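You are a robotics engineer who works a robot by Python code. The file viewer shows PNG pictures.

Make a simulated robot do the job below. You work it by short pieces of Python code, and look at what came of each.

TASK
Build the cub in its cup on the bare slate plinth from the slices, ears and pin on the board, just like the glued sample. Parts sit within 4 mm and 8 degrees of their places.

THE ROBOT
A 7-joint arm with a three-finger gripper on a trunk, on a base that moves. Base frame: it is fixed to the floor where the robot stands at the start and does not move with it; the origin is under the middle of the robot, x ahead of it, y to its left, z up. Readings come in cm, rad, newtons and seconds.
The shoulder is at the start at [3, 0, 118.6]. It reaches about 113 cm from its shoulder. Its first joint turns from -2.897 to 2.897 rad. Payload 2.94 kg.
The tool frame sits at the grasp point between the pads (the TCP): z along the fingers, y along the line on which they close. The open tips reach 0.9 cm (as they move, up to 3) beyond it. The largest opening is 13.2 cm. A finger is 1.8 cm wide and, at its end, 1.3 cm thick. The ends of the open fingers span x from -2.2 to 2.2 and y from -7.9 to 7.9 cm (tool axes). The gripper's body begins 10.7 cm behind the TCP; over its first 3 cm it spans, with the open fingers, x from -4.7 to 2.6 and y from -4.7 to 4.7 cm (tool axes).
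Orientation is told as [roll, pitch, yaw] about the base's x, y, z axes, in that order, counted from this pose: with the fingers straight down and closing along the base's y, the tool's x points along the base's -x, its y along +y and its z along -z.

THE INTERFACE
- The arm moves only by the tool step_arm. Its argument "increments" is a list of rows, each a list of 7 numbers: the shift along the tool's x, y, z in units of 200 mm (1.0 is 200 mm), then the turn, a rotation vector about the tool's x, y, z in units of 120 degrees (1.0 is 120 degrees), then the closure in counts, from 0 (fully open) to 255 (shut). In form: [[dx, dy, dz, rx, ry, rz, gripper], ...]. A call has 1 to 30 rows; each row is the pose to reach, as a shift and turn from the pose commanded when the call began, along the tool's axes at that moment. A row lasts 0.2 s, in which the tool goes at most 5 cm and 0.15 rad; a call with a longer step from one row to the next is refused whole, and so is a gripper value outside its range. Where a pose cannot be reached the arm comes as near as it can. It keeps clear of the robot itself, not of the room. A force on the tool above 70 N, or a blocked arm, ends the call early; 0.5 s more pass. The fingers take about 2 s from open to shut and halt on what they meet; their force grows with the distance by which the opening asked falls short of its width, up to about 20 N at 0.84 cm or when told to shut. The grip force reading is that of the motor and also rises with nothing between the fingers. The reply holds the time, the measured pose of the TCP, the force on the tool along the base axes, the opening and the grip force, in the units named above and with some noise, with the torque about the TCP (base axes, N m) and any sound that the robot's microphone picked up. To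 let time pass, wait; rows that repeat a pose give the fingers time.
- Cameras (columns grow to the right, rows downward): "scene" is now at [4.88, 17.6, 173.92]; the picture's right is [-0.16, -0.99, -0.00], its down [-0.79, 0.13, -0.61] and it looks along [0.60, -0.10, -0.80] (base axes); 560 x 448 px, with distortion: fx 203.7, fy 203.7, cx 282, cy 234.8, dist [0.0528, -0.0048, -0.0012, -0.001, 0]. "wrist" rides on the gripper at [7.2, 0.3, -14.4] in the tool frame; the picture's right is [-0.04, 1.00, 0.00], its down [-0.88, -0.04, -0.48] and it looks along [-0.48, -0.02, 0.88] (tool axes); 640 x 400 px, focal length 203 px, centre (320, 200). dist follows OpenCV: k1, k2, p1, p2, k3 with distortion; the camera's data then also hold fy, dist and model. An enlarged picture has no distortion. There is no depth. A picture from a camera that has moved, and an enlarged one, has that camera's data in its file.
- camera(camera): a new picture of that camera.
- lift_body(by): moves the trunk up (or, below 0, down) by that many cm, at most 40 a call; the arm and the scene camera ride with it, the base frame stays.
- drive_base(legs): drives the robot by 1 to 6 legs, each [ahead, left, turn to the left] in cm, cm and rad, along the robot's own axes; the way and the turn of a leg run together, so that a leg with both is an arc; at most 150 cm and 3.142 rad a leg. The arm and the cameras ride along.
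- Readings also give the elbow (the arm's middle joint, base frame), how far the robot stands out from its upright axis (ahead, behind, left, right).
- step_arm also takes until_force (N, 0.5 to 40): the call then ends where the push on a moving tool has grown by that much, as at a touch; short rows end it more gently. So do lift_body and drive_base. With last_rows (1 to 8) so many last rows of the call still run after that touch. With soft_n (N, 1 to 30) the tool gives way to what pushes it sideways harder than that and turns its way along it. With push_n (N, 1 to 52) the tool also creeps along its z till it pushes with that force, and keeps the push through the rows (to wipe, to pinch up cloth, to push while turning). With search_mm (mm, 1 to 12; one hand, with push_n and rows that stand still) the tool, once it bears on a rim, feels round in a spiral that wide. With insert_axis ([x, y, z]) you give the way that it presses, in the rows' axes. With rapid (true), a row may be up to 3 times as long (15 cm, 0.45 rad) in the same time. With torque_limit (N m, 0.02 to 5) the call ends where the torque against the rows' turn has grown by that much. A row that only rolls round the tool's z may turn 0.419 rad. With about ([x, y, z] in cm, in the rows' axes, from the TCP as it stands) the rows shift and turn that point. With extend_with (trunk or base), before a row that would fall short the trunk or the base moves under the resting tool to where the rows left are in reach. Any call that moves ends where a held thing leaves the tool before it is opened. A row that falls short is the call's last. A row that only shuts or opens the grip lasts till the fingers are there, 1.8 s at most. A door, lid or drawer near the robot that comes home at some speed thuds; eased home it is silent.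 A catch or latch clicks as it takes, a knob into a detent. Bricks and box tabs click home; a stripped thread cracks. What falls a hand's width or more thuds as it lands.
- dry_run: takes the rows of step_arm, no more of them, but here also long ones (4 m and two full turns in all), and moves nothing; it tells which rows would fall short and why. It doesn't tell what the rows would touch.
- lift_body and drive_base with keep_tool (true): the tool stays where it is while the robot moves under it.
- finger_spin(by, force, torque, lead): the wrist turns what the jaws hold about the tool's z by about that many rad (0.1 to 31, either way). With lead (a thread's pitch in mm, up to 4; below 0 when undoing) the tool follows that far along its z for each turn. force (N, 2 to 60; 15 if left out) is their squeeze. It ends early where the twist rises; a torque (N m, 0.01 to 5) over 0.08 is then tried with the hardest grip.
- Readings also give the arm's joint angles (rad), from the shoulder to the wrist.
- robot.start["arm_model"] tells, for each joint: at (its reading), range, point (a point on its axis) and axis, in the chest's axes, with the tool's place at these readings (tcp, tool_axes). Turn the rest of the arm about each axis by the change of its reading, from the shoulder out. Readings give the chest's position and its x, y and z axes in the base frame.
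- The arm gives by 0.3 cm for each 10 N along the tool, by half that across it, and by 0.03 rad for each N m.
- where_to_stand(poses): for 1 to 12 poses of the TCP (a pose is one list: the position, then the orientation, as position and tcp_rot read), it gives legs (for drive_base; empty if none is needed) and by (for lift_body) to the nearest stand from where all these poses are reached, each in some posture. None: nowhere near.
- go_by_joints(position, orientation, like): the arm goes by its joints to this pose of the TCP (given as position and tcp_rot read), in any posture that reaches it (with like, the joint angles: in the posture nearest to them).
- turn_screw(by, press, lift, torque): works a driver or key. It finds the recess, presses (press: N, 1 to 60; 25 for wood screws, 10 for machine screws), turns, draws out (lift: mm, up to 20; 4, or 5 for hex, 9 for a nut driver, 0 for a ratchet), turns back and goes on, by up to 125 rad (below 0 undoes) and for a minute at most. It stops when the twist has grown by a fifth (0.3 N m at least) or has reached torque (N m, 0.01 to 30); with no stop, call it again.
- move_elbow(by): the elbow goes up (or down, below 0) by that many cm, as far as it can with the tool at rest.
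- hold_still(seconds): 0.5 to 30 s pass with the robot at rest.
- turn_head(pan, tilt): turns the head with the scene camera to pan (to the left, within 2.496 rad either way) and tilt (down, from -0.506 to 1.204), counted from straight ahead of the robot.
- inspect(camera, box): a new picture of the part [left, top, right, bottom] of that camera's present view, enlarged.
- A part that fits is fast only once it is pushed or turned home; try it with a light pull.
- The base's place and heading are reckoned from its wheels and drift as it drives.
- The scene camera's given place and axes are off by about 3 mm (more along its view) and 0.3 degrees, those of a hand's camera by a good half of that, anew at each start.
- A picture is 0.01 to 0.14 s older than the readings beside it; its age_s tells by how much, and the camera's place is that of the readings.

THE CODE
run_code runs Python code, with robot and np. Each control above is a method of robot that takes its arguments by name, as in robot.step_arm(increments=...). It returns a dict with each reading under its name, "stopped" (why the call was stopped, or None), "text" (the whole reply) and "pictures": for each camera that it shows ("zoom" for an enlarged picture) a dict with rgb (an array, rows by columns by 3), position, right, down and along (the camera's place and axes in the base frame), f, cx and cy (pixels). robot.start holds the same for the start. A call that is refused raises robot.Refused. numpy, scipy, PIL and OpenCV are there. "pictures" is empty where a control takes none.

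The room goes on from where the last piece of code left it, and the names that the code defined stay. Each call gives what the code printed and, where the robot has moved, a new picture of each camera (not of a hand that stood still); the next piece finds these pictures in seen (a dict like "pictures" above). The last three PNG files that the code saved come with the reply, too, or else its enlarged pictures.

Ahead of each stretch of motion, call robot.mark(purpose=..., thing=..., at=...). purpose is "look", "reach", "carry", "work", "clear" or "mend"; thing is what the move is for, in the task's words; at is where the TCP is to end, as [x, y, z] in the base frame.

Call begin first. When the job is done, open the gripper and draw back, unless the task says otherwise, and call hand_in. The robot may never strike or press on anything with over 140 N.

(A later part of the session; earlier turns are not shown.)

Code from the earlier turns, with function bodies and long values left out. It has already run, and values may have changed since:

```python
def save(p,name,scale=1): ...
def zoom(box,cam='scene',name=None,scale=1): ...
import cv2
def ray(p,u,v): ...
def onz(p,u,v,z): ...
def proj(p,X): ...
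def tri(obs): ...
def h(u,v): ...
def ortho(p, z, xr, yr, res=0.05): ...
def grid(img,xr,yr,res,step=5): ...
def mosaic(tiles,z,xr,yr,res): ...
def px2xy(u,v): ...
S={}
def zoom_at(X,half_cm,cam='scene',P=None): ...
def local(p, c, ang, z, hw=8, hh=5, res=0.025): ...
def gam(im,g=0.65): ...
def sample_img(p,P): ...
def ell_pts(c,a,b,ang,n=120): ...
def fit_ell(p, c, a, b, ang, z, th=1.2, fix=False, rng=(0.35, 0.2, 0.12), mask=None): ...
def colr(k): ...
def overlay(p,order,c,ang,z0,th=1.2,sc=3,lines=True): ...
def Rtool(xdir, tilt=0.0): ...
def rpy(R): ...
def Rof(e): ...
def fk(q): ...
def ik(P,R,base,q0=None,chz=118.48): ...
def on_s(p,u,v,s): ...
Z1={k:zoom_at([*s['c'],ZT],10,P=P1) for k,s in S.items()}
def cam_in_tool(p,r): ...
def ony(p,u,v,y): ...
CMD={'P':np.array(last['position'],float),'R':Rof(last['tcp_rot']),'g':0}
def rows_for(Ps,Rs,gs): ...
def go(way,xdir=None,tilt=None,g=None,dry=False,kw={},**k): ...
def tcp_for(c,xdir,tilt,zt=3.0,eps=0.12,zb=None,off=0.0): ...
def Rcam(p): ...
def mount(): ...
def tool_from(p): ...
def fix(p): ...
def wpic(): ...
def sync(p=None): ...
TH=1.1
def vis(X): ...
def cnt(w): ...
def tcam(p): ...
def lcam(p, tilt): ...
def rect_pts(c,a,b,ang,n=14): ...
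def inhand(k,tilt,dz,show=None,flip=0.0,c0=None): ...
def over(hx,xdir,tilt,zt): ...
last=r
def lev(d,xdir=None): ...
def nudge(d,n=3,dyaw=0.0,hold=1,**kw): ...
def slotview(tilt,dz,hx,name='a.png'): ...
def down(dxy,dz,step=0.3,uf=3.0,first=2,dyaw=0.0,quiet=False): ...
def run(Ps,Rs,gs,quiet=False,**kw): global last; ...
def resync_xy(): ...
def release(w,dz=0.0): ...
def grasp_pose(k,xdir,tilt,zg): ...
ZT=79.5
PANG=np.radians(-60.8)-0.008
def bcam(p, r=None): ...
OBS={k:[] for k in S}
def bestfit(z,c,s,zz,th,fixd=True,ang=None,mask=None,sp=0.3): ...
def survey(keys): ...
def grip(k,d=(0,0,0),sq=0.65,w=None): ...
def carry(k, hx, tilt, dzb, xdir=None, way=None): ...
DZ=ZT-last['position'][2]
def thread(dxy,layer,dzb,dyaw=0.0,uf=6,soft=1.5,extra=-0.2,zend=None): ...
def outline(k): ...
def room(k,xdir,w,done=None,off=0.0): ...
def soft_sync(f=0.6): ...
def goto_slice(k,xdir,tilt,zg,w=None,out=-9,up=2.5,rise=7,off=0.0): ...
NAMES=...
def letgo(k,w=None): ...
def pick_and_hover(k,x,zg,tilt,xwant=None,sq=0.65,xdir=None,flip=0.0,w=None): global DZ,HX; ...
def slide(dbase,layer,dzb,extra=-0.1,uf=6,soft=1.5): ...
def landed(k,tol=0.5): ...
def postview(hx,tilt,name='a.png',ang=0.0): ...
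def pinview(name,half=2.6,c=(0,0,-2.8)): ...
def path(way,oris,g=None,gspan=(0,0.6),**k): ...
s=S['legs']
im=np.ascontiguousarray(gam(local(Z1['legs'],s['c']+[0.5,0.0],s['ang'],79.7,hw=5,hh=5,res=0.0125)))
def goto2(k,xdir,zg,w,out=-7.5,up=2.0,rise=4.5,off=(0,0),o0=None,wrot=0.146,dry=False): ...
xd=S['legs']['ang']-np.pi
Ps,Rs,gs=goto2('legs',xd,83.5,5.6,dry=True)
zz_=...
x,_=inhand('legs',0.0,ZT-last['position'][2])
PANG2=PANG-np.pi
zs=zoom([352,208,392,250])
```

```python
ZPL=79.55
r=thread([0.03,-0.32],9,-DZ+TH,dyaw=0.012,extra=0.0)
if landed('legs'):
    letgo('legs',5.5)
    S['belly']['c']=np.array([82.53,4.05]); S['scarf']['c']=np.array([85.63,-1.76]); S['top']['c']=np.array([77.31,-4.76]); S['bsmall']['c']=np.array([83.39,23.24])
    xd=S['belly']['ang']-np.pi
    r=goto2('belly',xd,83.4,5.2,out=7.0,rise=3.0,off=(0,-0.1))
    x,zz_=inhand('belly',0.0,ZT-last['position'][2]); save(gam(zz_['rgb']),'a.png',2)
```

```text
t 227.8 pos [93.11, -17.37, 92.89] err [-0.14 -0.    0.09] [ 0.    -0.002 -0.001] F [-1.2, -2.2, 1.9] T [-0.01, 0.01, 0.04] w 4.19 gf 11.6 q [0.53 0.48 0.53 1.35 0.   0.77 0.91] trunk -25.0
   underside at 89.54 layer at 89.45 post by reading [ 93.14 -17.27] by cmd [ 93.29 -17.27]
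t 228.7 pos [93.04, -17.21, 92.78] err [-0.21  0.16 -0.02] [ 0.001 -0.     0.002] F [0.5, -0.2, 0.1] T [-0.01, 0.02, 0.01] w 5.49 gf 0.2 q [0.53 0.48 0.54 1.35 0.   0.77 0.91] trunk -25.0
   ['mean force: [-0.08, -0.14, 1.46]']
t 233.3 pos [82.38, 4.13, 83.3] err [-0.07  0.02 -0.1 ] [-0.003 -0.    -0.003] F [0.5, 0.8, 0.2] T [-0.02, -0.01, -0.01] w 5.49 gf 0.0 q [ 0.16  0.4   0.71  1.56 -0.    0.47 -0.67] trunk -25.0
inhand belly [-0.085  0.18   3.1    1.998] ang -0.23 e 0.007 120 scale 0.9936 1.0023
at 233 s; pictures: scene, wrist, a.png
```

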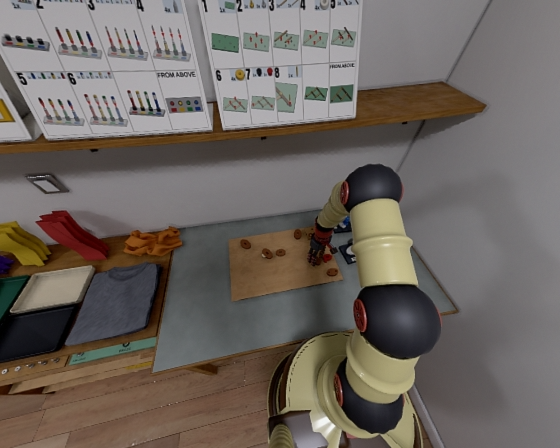

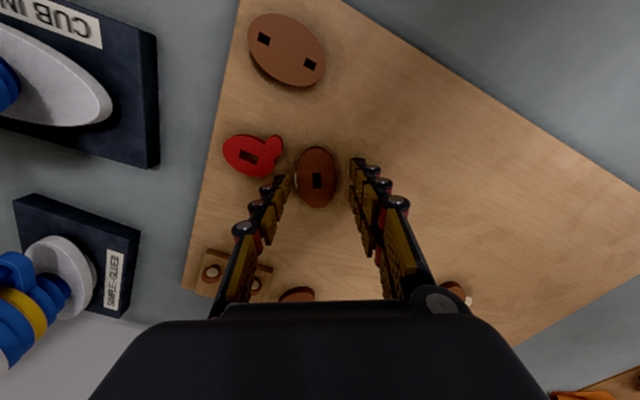

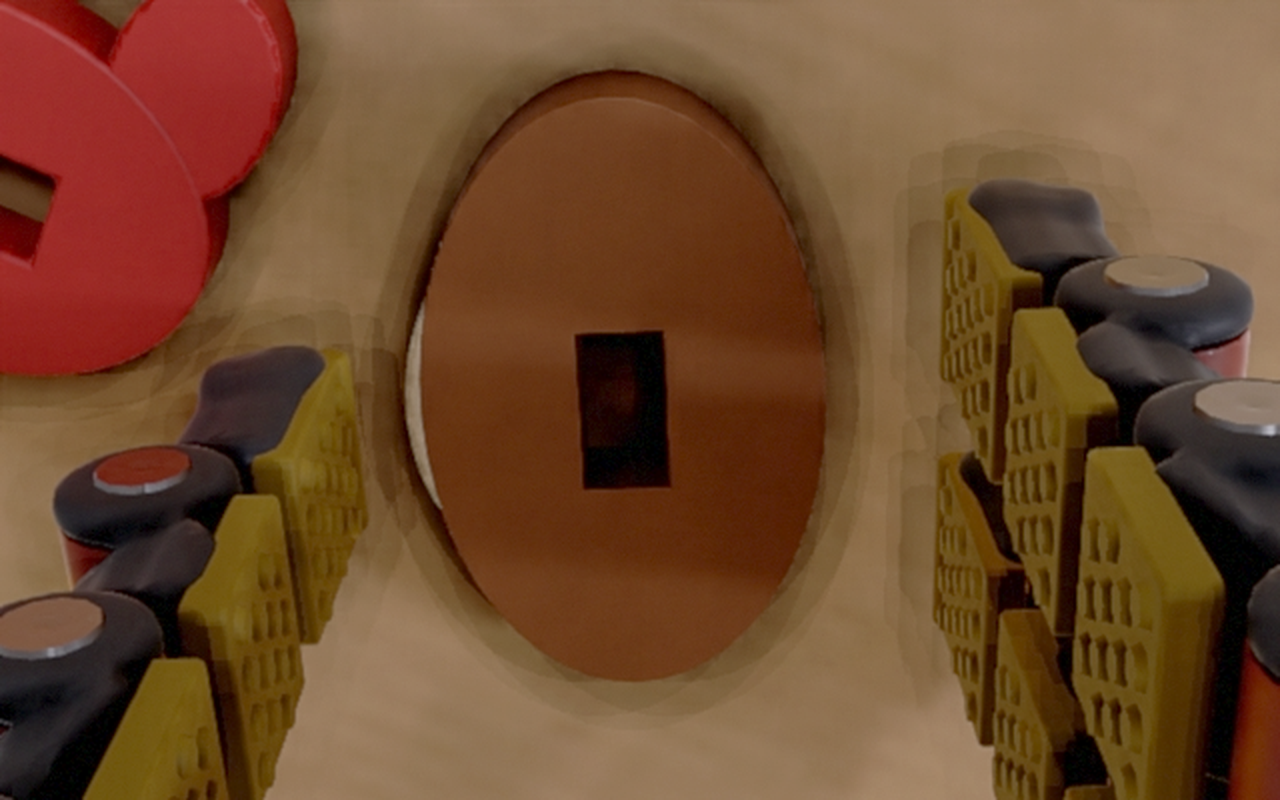

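```python
print('scarf edge',onz(zz_,*h(170,335),ZT-last['position'][2]).round(2))
survey(['scarf','top'])
r=down([-0.06,0.08],82.05-last['position'][2],step=0.42,uf=4)
x,_=inhand('belly',0.0,ZT-last['position'][2])
POST=np.array([93.15,-17.42]); PREAD=np.array([93.08,-17.33])
z=pick_and_hover('belly',x,82.0,0.0,xdir=PANG2+0.008); W_HELD=last['gripper_width']
```

```text
scarf edge [ 0.9   4.52 -3.8 ]
  scarf [85.64 -1.74] d [0.01 0.02] dang 1.0 0.007 120
  top [77.35 -4.74] d [0.04 0.02] dang 0.6 0.014 120
t 234.4 pos [82.54, 4.05, 82.05] err [-0.01 -0.06 -0.1 ] [-0.003 -0.    -0.003] F [0.7, 0.3, 0.1] T [0.02, -0.01, 0.01] w 5.49 gf 0.1 q [ 0.16  0.43  0.71  1.54 -0.    0.46 -0.67] trunk -25.0
inhand belly [0.03  0.036 3.085 1.991] ang -0.03 e 0.006 120 scale 0.9888 0.9987
t 236.0 pos [82.61, 4.28, 82.11] err [ 0.06  0.17 -0.04] [-0.003  0.003 -0.003] F [0.3, -0.3, 0.2] T [0.01, 0.0, 0.0] w 4.11 gf 15.6 q [ 0.16  0.43  0.71  1.54 -0.    0.46 -0.67] trunk -25.0
   ['mean force: [-0.01, -0.08, -0.02]']
inhand belly [ 0.074 -0.15   3.109  2.014] ang -0.11 e 0.008 120 scale 0.9964 1.0104
t 240.3 pos [92.87, -17.6, 102.8] err [-0.19 -0.04  0.29] [-0.006 -0.006  0.005] F [-0.1, 0.3, 0.3] T [0.03, 0.01, -0.03] w 4.11 gf 15.4 q [ 0.53  0.38  0.46  1.37 -0.    0.92  0.89] trunk -25.0
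inhand belly [ 0.087 -0.154  3.104  2.004] ang -0.17 e 0.009 120 scale 0.995 1.0055
   offset by readings [ 0.05 -0.16]
at 240 s; pictures: scene, wrist, a.png
```

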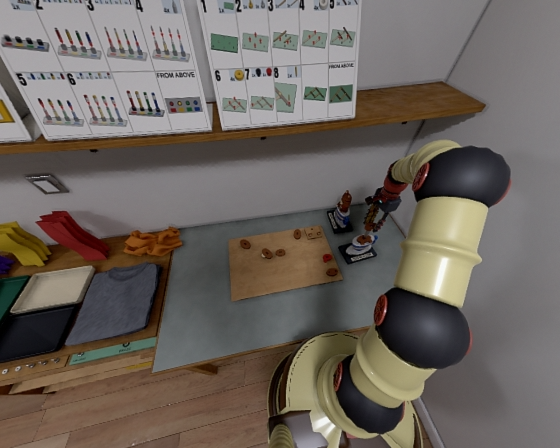

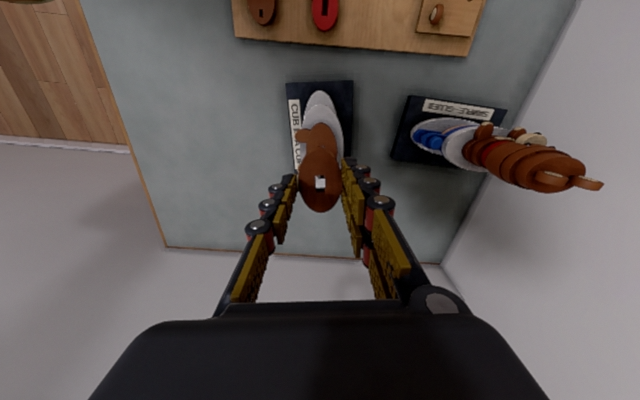

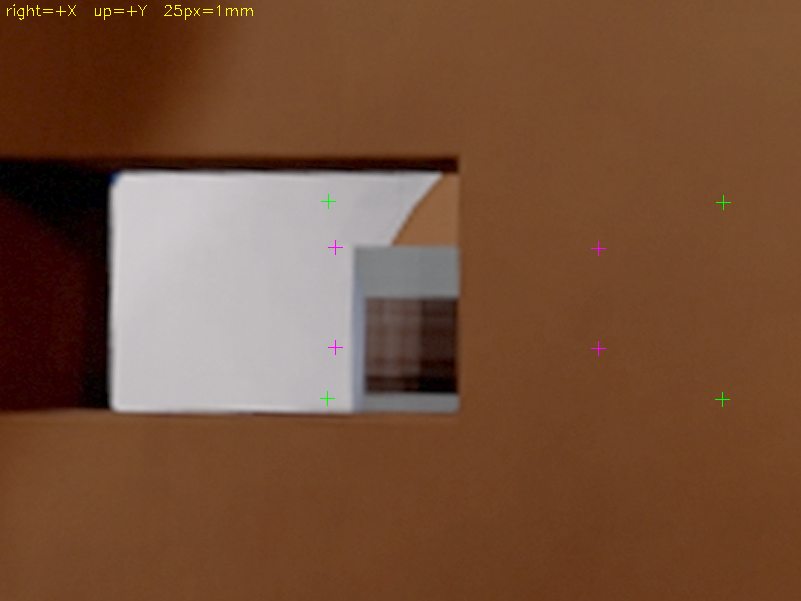

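```python
r=thread([0.07,-0.16],10,-DZ+TH,dyaw=0.0,extra=0.0); print(landed('belly'))
s=S['scarf']; s['c']=np.array([85.64,-1.75]); s['ang']=np.radians(-68.2)
zq=bcam(zoom_at([*s['c'],ZT],5,'wrist',bcam(wpic())))
x,e,n=bestfit(Z1['scarf'],s['c']+[0.42,-0.2],s,79.7,1.1)
im=np.ascontiguousarray(gam(local(Z1['scarf'],x[:2],x[4],79.7,hw=4,hh=4,res=0.01)))
for u in (-0.9,0,0.9): cv2.line(im,(int(400+u*100),500),(int(400+u*100),800),(0,255,0),1)
save(im,'a.png')
```

```text
t 244.9 pos [93.08, -17.41, 94.47] err [-0.08  0.01  0.21] [-0.003 -0.001  0.003] F [0.3, 0.1, -0.4] T [0.02, 0.0, -0.01] w 4.11 gf 16.0 q [ 0.53  0.46  0.52  1.36 -0.    0.79  0.89] trunk -25.0
   underside at 90.76 layer at 90.55 post by reading [ 93.17 -17.26] by cmd [ 93.25 -17.27]
True
at 245 s; pictures: scene, wrist, a.png
```

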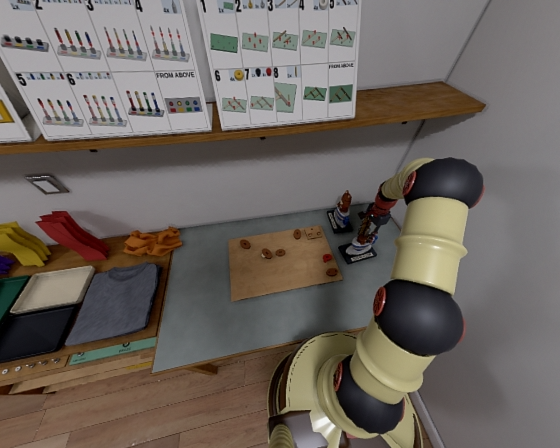

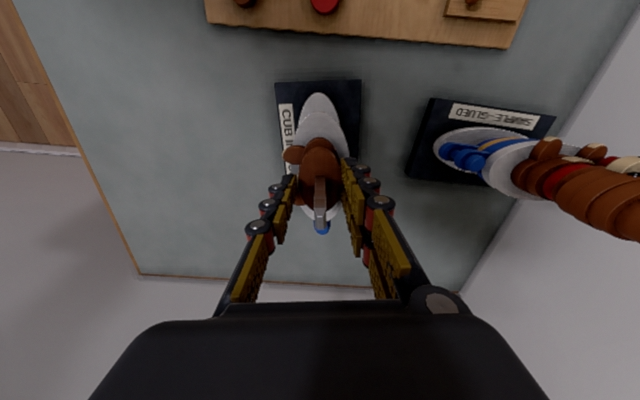

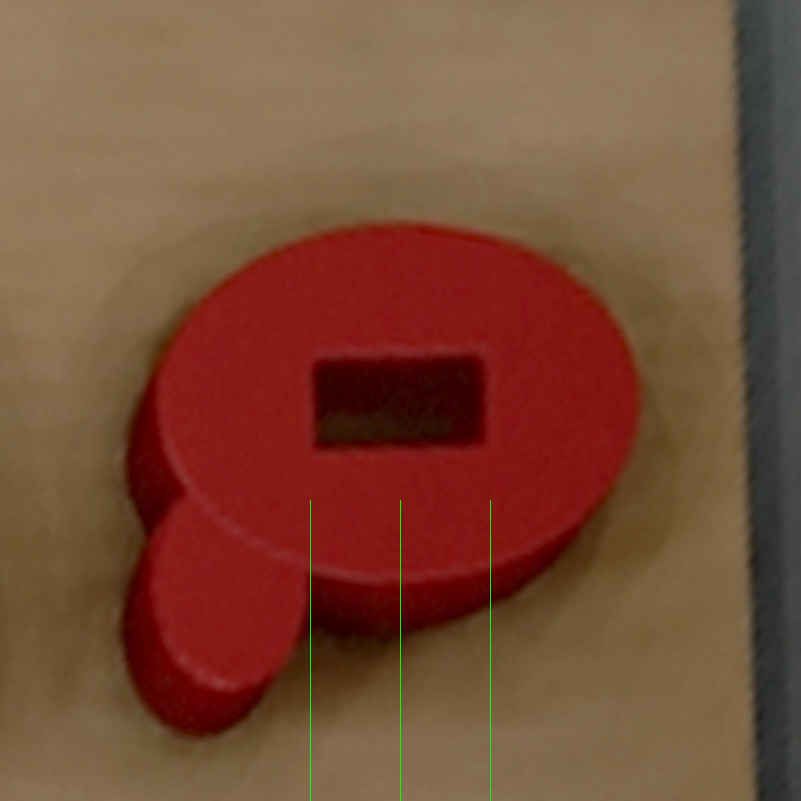

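```python
letgo('belly',5.4)
xd=S['scarf']['ang']-np.pi
r=goto2('scarf',xd,82.05,5.4,out=7.0,rise=2.5,off=(-0.3,0.05))
x,zz_=inhand('scarf',0.0,ZT-last['position'][2]); save(gam(zz_['rgb']),'a.png',2)
```

```text
t 247.1 pos [92.82, -17.33, 94.46] err [-0.34  0.09  0.2 ] [-0.001  0.     0.003] F [-0.4, 1.0, -0.5] T [0.01, 0.02, -0.01] w 5.39 gf 0.1 q [0.53 0.46 0.52 1.36 0.   0.79 0.89] trunk -25.0
   ['mean force: [-0.11, 0.11, 0.03]']
t 249.8 pos [85.55, -2.11, 82.4] err [-0.15 -0.06  0.35] [ 0.002 -0.001  0.002] F [-0.7, -0.2, 0.2] T [0.02, -0.01, 0.03] w 5.39 gf 0.1 q [0.28 0.46 0.69 1.5  0.   0.49 1.27] trunk -25.0
inhand scarf [ 0.329 -0.35   2.365  1.788] ang 1.82 e 0.009 120 scale 0.988 1.0099
at 250 s; pictures: scene, wrist, a.png
```

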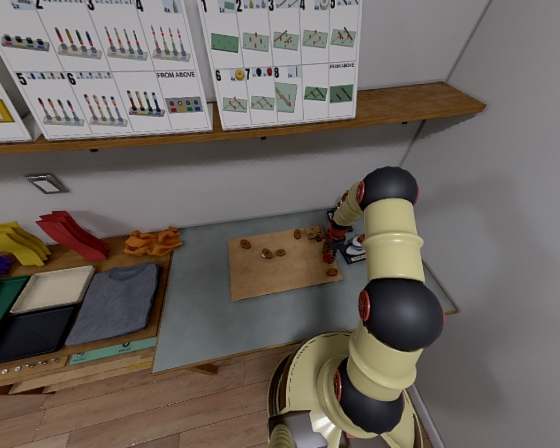

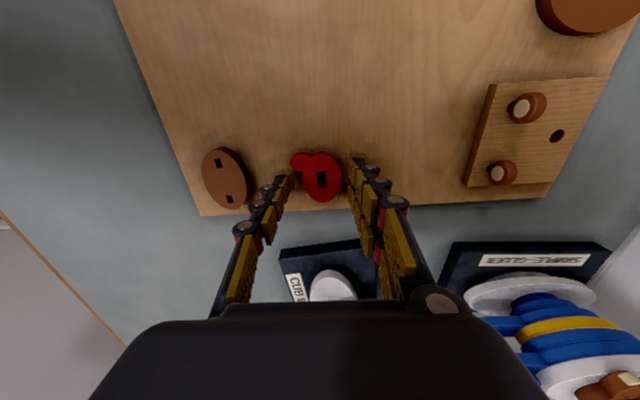

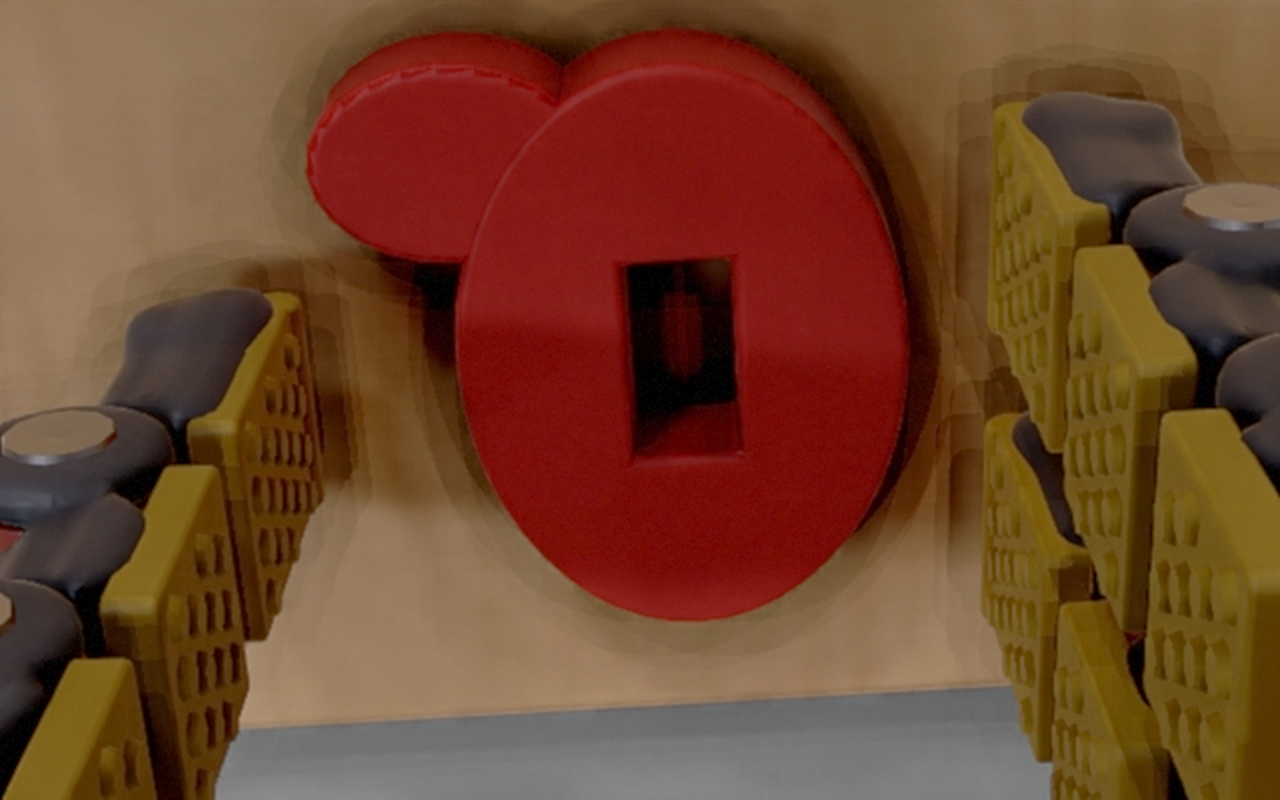

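```python
ZE2=bcam(zoom([470,80,580,195],'wrist')); save(gam(ZE2['rgb']),'b.png',2)
ZE2a=bcam(zoom([500,85,556,130],'wrist')); ZE2b=bcam(zoom([475,150,531,195],'wrist'))
save(np.hstack([gam(ZE2a['rgb']),gam(ZE2b['rgb'])]),'c.png')
POST=np.array([93.25,-17.35]); PREAD=np.array([93.12,-17.29])
z=pick_and_hover('scarf',x,82.02,0.0,xwant=0.2,xdir=PANG2+0.008); W_HELD=last['gripper_width']
```

```text
t 251.6 pos [85.9, -1.85, 82.17] err [-0.02 -0.03  0.5 ] [ 0.004 -0.001  0.002] F [-1.1, 1.3, 1.6] T [-0.02, -0.02, 0.0] w 3.58 gf 11.8 q [0.28 0.48 0.69 1.48 0.01 0.49 1.27] trunk -25.0
   ['mean force: [-0.68, 0.06, 1.47]']
inhand scarf [ 0.178 -0.083  2.382  1.802] ang 2.04 e 0.011 120 scale 0.9949 1.0181
t 255.0 pos [93.14, -17.5, 102.7] err [-0.12  0.05  0.13] [-0.003 -0.004 -0.002] F [-0.1, -0.8, 0.4] T [0.0, 0.01, -0.06] w 3.58 gf 11.9 q [0.53 0.38 0.46 1.36 0.   0.93 0.93] trunk -25.0
inhand scarf [ 0.182 -0.08   2.376  1.792] ang 1.61 e 0.007 120 scale 0.9925 1.012
   offset by readings [0.01 0.  ]
at 255 s; pictures: scene, wrist, b.png, c.png, a.png
```

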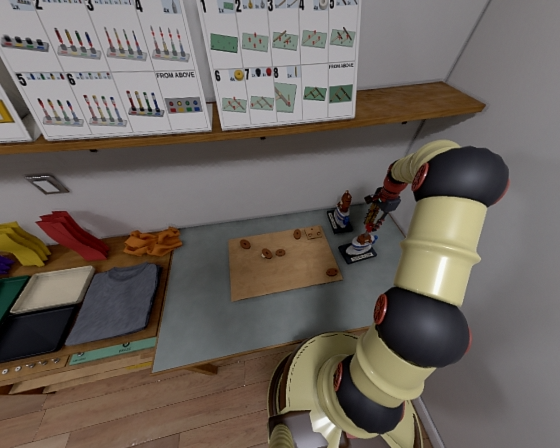

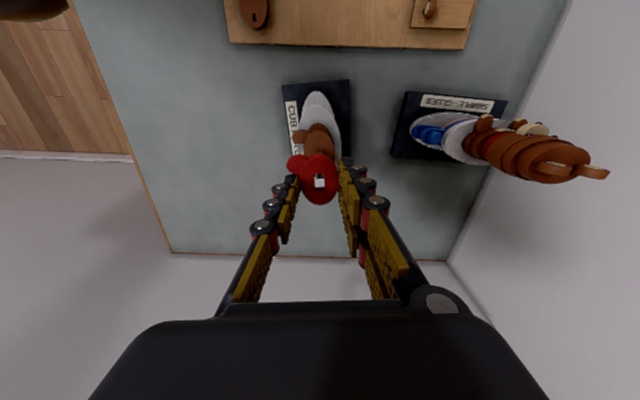

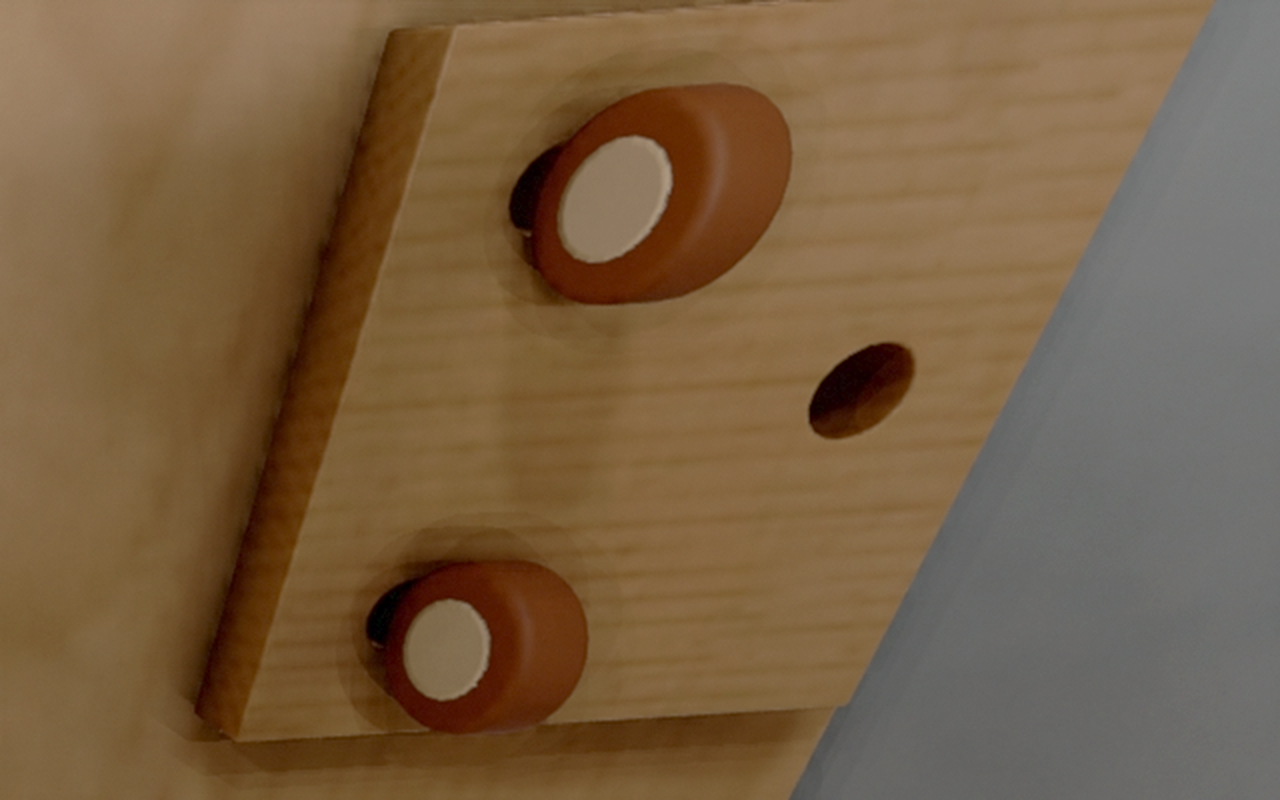

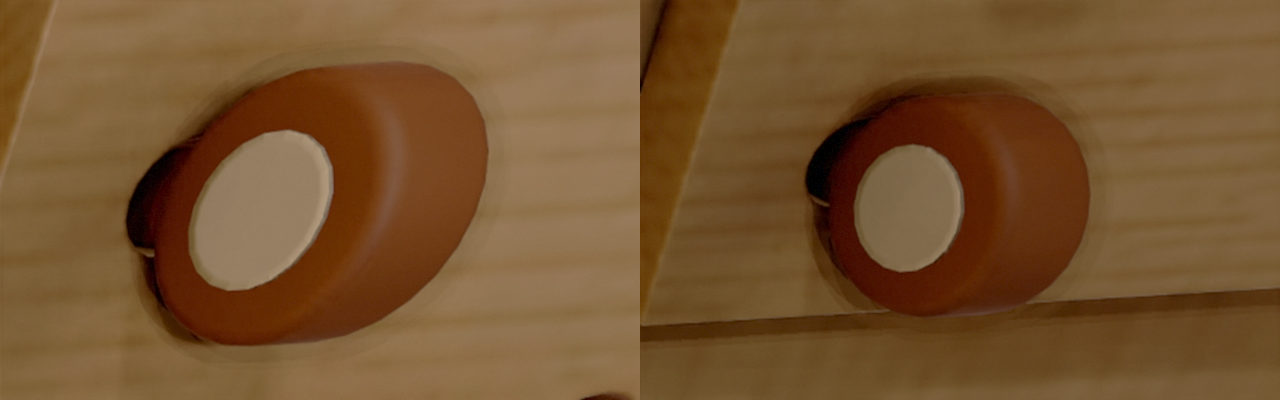

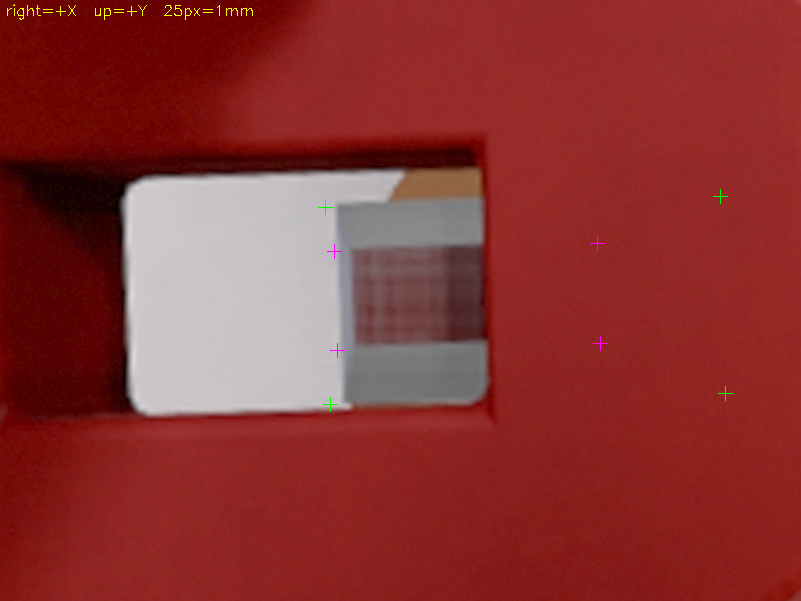

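```python
r=thread([0.04,0.01],11,-DZ+TH,dyaw=0.006,extra=-0.1)
if landed('scarf'):
    letgo('scarf',5.3)
    xd=S['bsmall']['ang']-np.pi
    r=goto2('bsmall',xd,82.0,5.7,out=7.0,rise=2.5)
    x,zz_=inhand('bsmall',0.0,ZT-last['position'][2]); save(gam(zz_['rgb']),'a.png')
    zs=zoom([350,222,386,256]); save(gam(zs['rgb']),'b.png',2)
```

```text
t 259.2 pos [93.25, -17.4, 95.49] err [0.02 0.12 0.17] [-0.001 -0.003 -0.001] F [-1.2, -0.7, 0.9] T [0.01, 0.04, 0.0] w 3.58 gf 11.6 q [0.53 0.46 0.51 1.35 0.   0.81 0.92] trunk -25.0
   underside at 91.72 layer at 91.65 post by reading [ 93.24 -17.2 ] by cmd [ 93.22 -17.32]
t 260.0 pos [93.22, -17.37, 95.51] err [-0.01  0.15  0.19] [-0.001 -0.003 -0.001] F [-1.3, 0.0, -0.1] T [0.0, -0.01, -0.01] w 5.29 gf 0.1 q [0.53 0.46 0.51 1.35 0.   0.81 0.92] trunk -25.0
   ['mean force: [-0.77, -0.46, -0.06]']
t 263.8 pos [83.27, 23.15, 82.22] err [-0.12 -0.09  0.22] [-0.003  0.001 -0.002] F [0.2, -0.1, -0.1] T [0.02, 0.02, -0.02] w 5.68 gf 0.1 q [-0.15  0.58  0.62  1.36 -0.    0.58  1.78] trunk -25.0
inhand bsmall [-0.1   -0.243  2.685  2.007] ang 1.73 e 0.012 120 scale 0.9918 1.0223
at 264 s; pictures: scene, wrist, a.png, b.png
```

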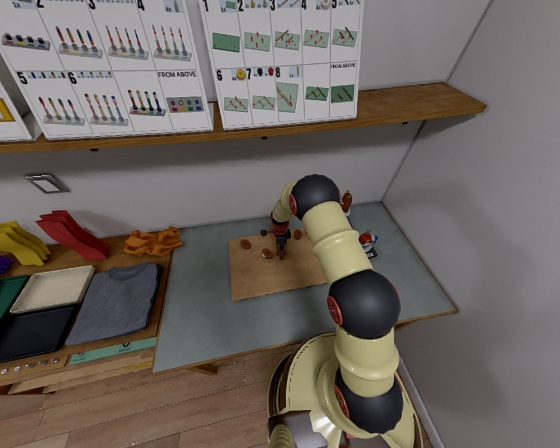

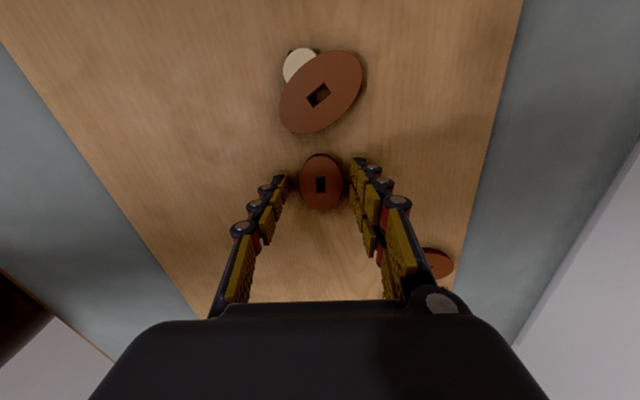

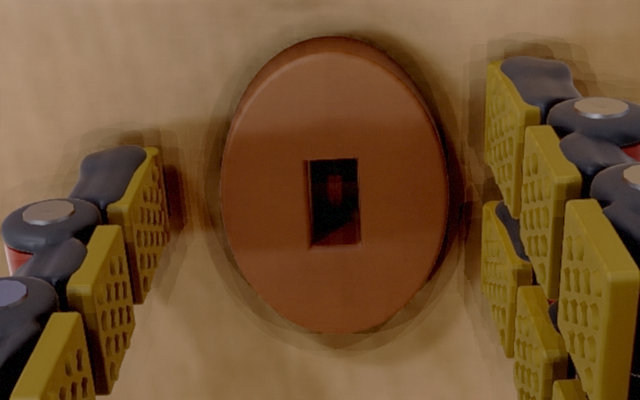

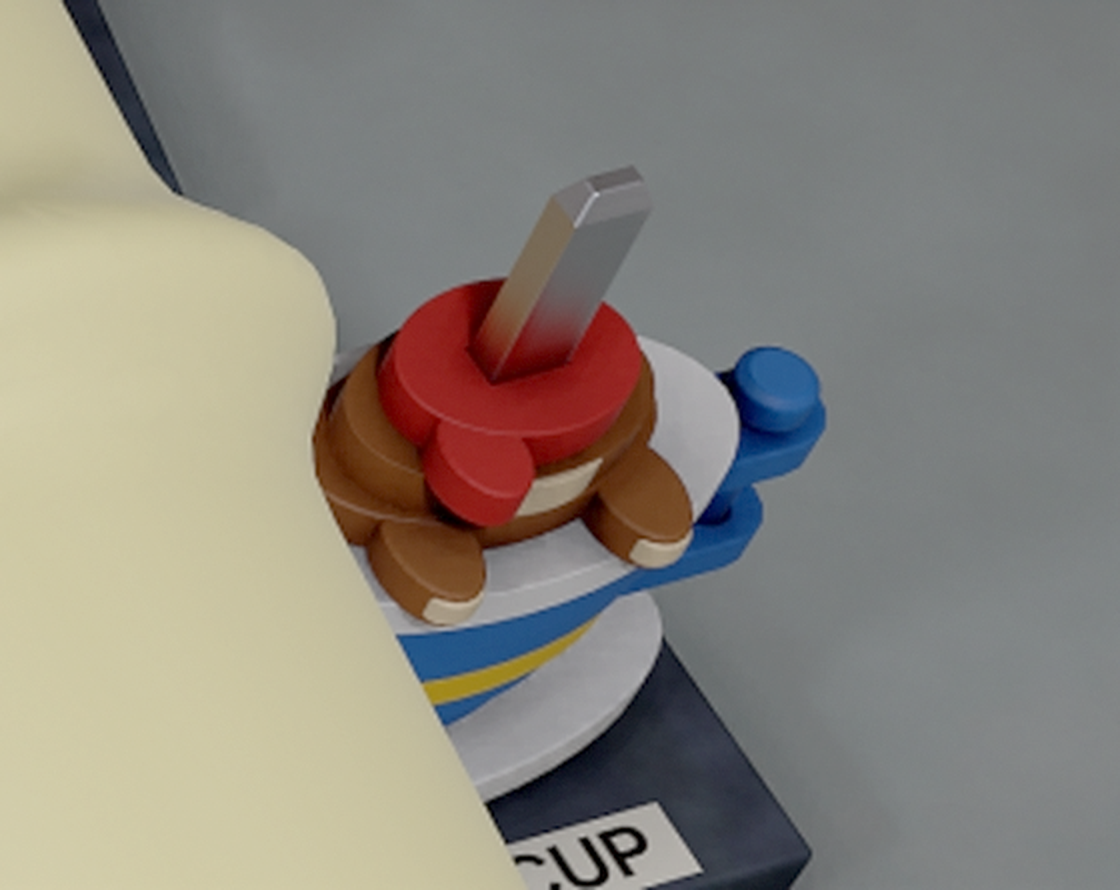

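```python
survey(['muzzle']); s=S['muzzle']; zm=bcam(zoom_at([*s['c'],ZT],5,'wrist',bcam(wpic()))); xm=OBS['muzzle'][-1]
im=np.ascontiguousarray(gam(local(zm,xm[:2],xm[4],ZT,hw=4.2,hh=4.2,res=0.01))); save(im,'b.png')
S['bsmall']['b']=2.0
z=pick_and_hover('bsmall',x,82.0,0.0,xdir=PANG2+0.012); W_HELD=last['gripper_width']
```

```text
muzzle [81.43 30.23] d [0.09 0.1 ] dang -1.0 0.009 120
t 265.5 pos [83.48, 23.1, 81.88] err [-0.11 -0.1   0.1 ] [ 0.     0.003 -0.004] F [0.5, -0.2, 1.4] T [0.03, 0.0, 0.01] w 3.96 gf 11.7 q [-0.14  0.58  0.62  1.35  0.01  0.58  1.77] trunk -25.0
   ['mean force: [0.04, 0.06, 0.0]']
inhand bsmall [ 0.071 -0.049  2.683  1.953] ang 1.58 e 0.016 120 scale 0.9908 0.9763
t 269.9 pos [93.21, -17.56, 101.96] err [-0.03 -0.12 -0.32] [-0.002 -0.001 -0.001] F [-0.8, 1.3, 0.5] T [-0.01, -0.02, 0.0] w 3.96 gf 11.8 q [0.53 0.39 0.47 1.36 0.   0.92 0.92] trunk -25.0
inhand bsmall [ 0.105 -0.077  2.664  1.992] ang 0.66 e 0.008 120 scale 0.9839 0.9961
   offset by readings [0.18 0.03]
at 270 s; pictures: scene, wrist, b.png, a.png
```

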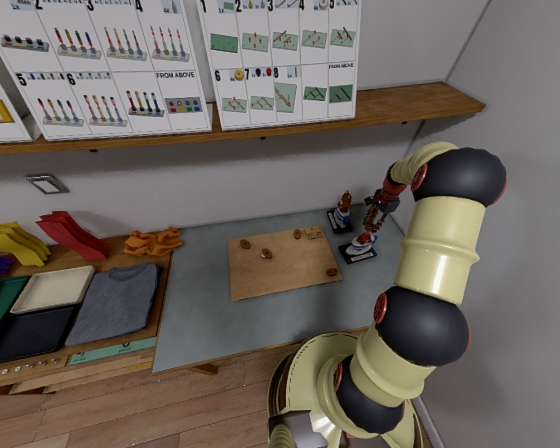

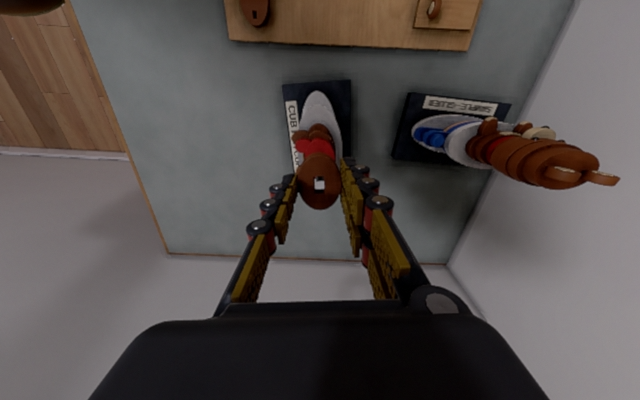

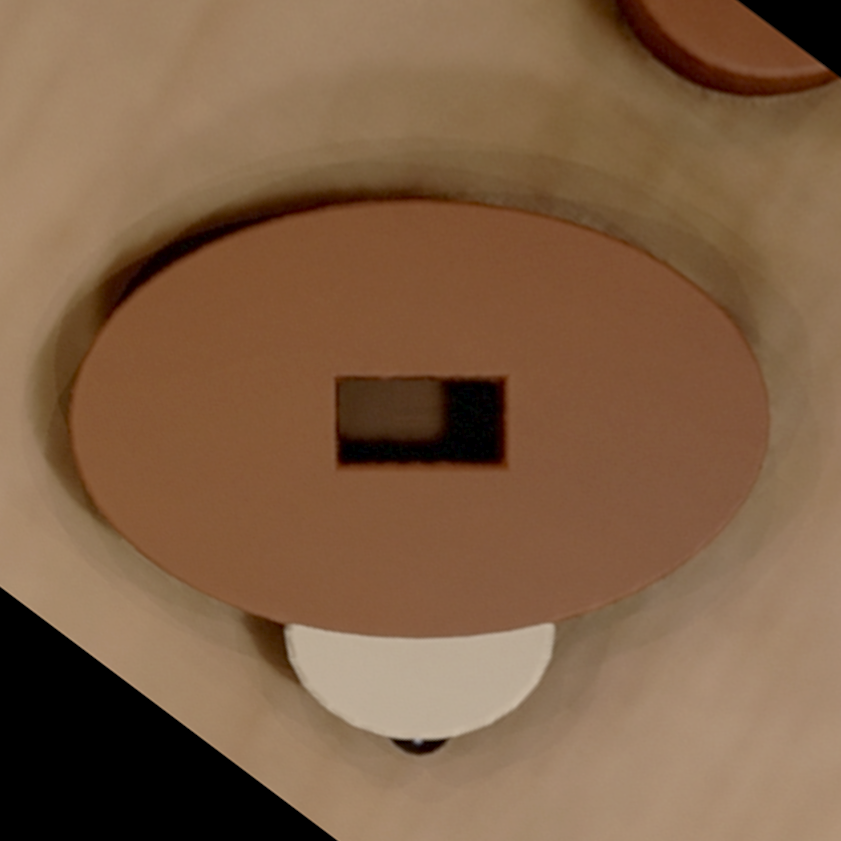

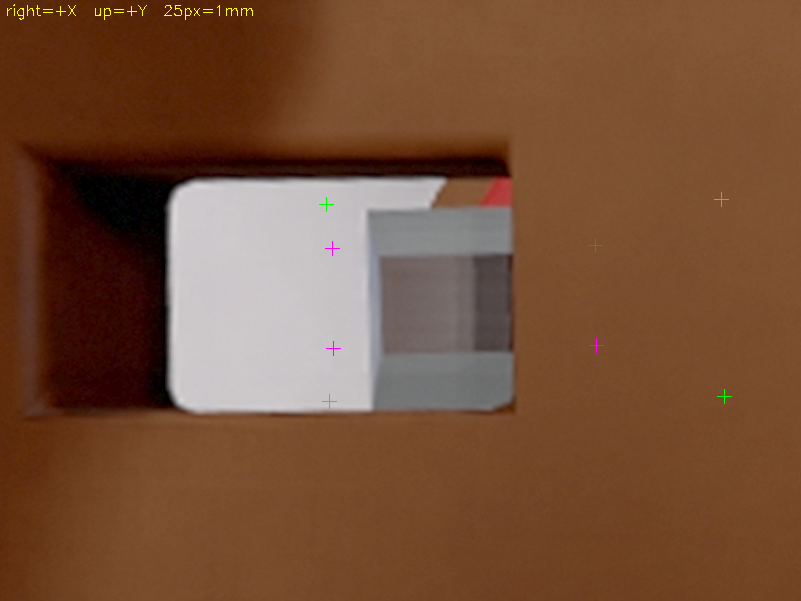

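```python
r=thread([0.15,-0.02],12,-DZ+TH,dyaw=0.006,extra=0.1)
if landed('bsmall'):
    letgo('bsmall',5.3)
    S['muzzle']['c']=np.array([81.38,30.15]); S['muzzle']['ang']=np.radians(-128.0); xd=S['muzzle']['ang']
    r=goto2('muzzle',xd,82.1,7.5,out=7.0,rise=2.5,off=(0,-0.5))
    x,zz_=inhand('muzzle',0.0,ZT-last['position'][2],c0=np.array([0,0.43])); save(gam(zz_['rgb']),'a.png',2)
```

```text
t 273.4 pos [93.08, -17.37, 96.2] err [-0.11 -0.08 -0.13] [-0.     0.001  0.001] F [-2.3, -0.8, 4.7] T [-0.03, 0.08, 0.01] w 3.96 gf 11.5 q [0.53 0.45 0.51 1.35 0.   0.83 0.91] trunk -25.0
   underside at 92.72 layer at 92.75 post by reading [ 93.1  -17.24] by cmd [ 93.21 -17.17]
t 274.8 pos [93.12, -17.33, 96.22] err [-0.07 -0.04 -0.11] [0.001 0.002 0.001] F [0.2, 0.6, -0.1] T [-0.02, -0.02, -0.01] w 5.29 gf 0.0 q [0.53 0.45 0.51 1.35 0.   0.83 0.91] trunk -25.0
   ['mean force: [-0.49, -0.63, 0.04]']
t 279.6 pos [81.06, 30.54, 81.69] err [ 0.07  0.08 -0.41] [-0.002 -0.002  0.002] F [-0.2, -0.4, 0.4] T [0.03, 0.0, 0.02] w 7.48 gf 0.0 q [-0.27  0.63  0.6   1.3  -0.    0.61 -0.28] trunk -25.0
inhand muzzle [0.013 0.433 3.51  2.206] ang -0.12 e 0.009 120 scale 1.0041 0.9991
at 280 s; pictures: scene, wrist, a.png
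```

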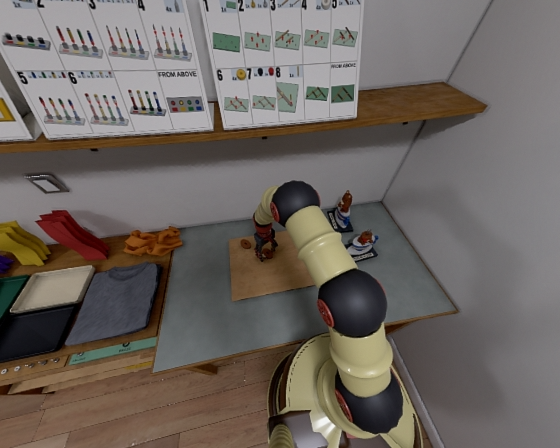

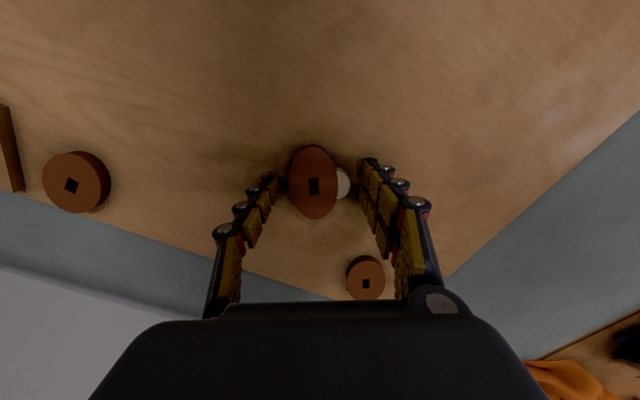

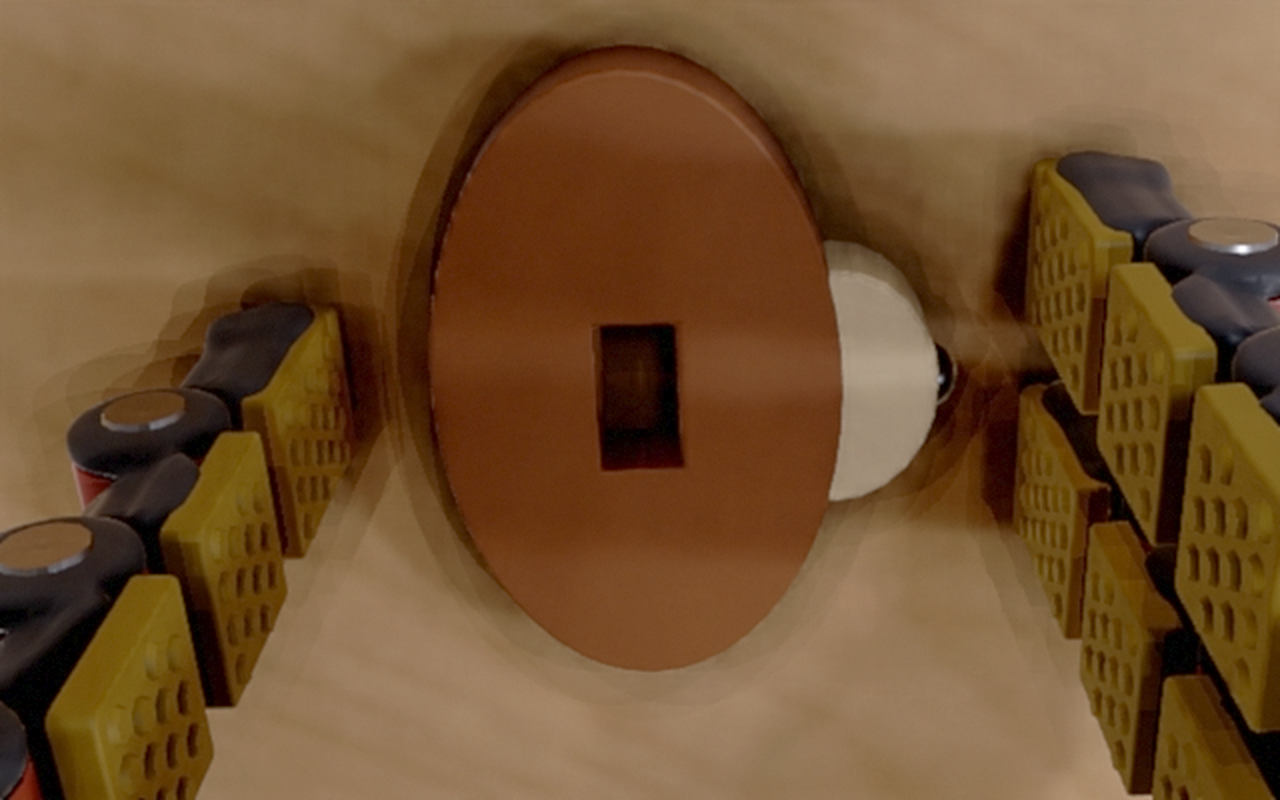

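```python
survey(['brow','eyes'])
r=grip('muzzle',[0,0,0.22],sq=0.7,w=5.38); DZ=ZT-last['position'][2]; c0=np.array([0,0.43])
HX,zz_=inhand('muzzle',0.0,DZ,c0=c0); save(gam(zz_['rgb']),'b.png')
robot.mark(purpose='carry',thing=NAMES['muzzle'],at=[92.7,-17.6,97.4])
POST=np.array([93.15,-17.45]); PREAD=np.array([93.08,-17.38])
r=carry('muzzle',HX,0.0,-DZ+TH+0.15,xdir=PANG+0.005)
HX,_=inhand('muzzle',0.0,DZ,c0=c0); z=postview(HX,0.0); W_HELD=last['gripper_width']
```

```text
brow [97.77 16.28] d [-0.04 -0.08] dang -0.5 0.011 120
  eyes [84.95 43.71] d [0.04 0.13] dang -1.2 0.012 120
t 281.1 pos [81.02, 30.47, 81.83] err [ 0.03  0.01 -0.49] [-0.003 -0.001  0.002] F [-0.9, 0.1, 0.1] T [0.0, 0.02, -0.03] w 5.29 gf 11.7 q [-0.27  0.62  0.6   1.3  -0.01  0.61 -0.27] trunk -25.0
   ['mean force: [0.27, -0.04, -0.08]']
inhand muzzle [0.015 0.418 3.489 2.194] ang -0.11 e 0.009 120 scale 0.9979 0.9934
t 285.7 pos [92.71, -17.65, 102.11] err [-0.07 -0.01 -0.27] [ 0.002 -0.001  0.002] F [0.8, 0.1, -1.1] T [-0.01, 0.02, 0.01] w 5.29 gf 11.6 q [ 0.54  0.38  0.47  1.37  0.    0.91 -2.26] trunk -25.0
inhand muzzle [0.027 0.408 3.49  2.186] ang -0.09 e 0.005 120 scale 0.9982 0.9898
   offset by readings [-0.08  0.05]
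at 286 s; pictures: scene, wrist, b.png, a.png
```

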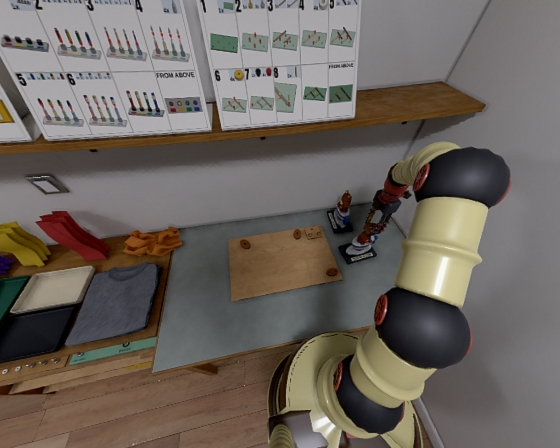

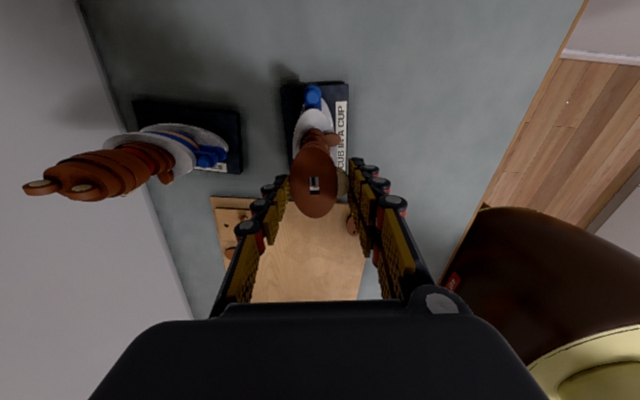

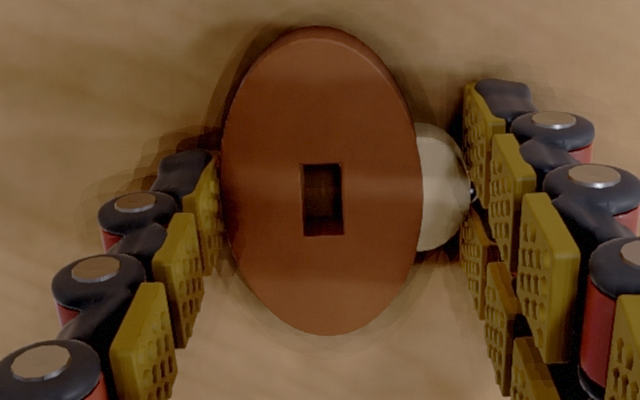

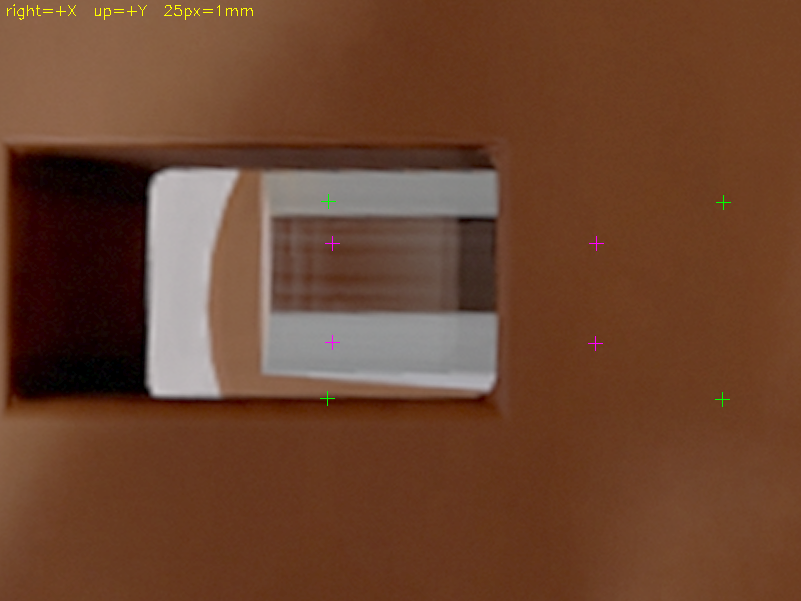

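```python
CMD['P']=CMD['P']+[0,0,-0.2]
r=thread([-0.21,0.1],13,-DZ+TH,dyaw=0.004,extra=0.0)
if landed('muzzle'):
    letgo('muzzle',6.7)
    S['eyes']['c']=np.array([84.95,43.65]); S['eyes']['ang']=np.radians(56.6); S['brow']['c']=np.array([97.78,16.28]); xd=S['eyes']['ang']-np.pi
    r=goto2('eyes',xd,82.1,6.7,out=-7.0,rise=2.5)
    x,zz_=inhand('eyes',0.0,ZT-last['position'][2]); save(gam(zz_['rgb']),'a.png',2)
    zs=zoom([350,220,386,254]); save(gam(zs['rgb']),'b.png',2)
```

```text
t 288.7 pos [92.62, -17.55, 97.25] err [-0.14 -0.14 -0.03] [ 0.002 -0.002 -0.002] F [1.3, 0.6, -0.1] T [0.01, -0.06, -0.01] w 5.29 gf 11.6 q [ 0.53  0.42  0.51  1.37  0.    0.83 -2.26] trunk -25.0
   underside at 93.82 layer at 93.85 post by reading [ 92.99 -17.37] by cmd [ 93.13 -17.23]
t 289.4 pos [92.58, -17.49, 97.23] err [-0.18 -0.08 -0.05] [ 0.002 -0.002 -0.002] F [0.8, 1.0, 1.1] T [-0.03, -0.04, 0.01] w 6.73 gf 0.1 q [ 0.53  0.43  0.51  1.37  0.01  0.83 -2.26] trunk -25.0
   ['mean force: [-0.15, 0.04, 0.63]']
t 294.2 pos [84.92, 43.38, 82.0] err [-0.03 -0.27 -0.1 ] [-0.002  0.001  0.002] F [0.2, -0.1, -0.6] T [0.03, -0.01, -0.01] w 6.73 gf 0.0 q [-0.38  0.91  0.42  0.97 -0.    0.84 -0.25] trunk -25.0
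inhand eyes [-0.171 -0.171  3.596  2.312] ang 0.07 e 0.008 120 scale 1.0016 1.0054
at 294 s; pictures: scene, wrist, a.png, b.png
```

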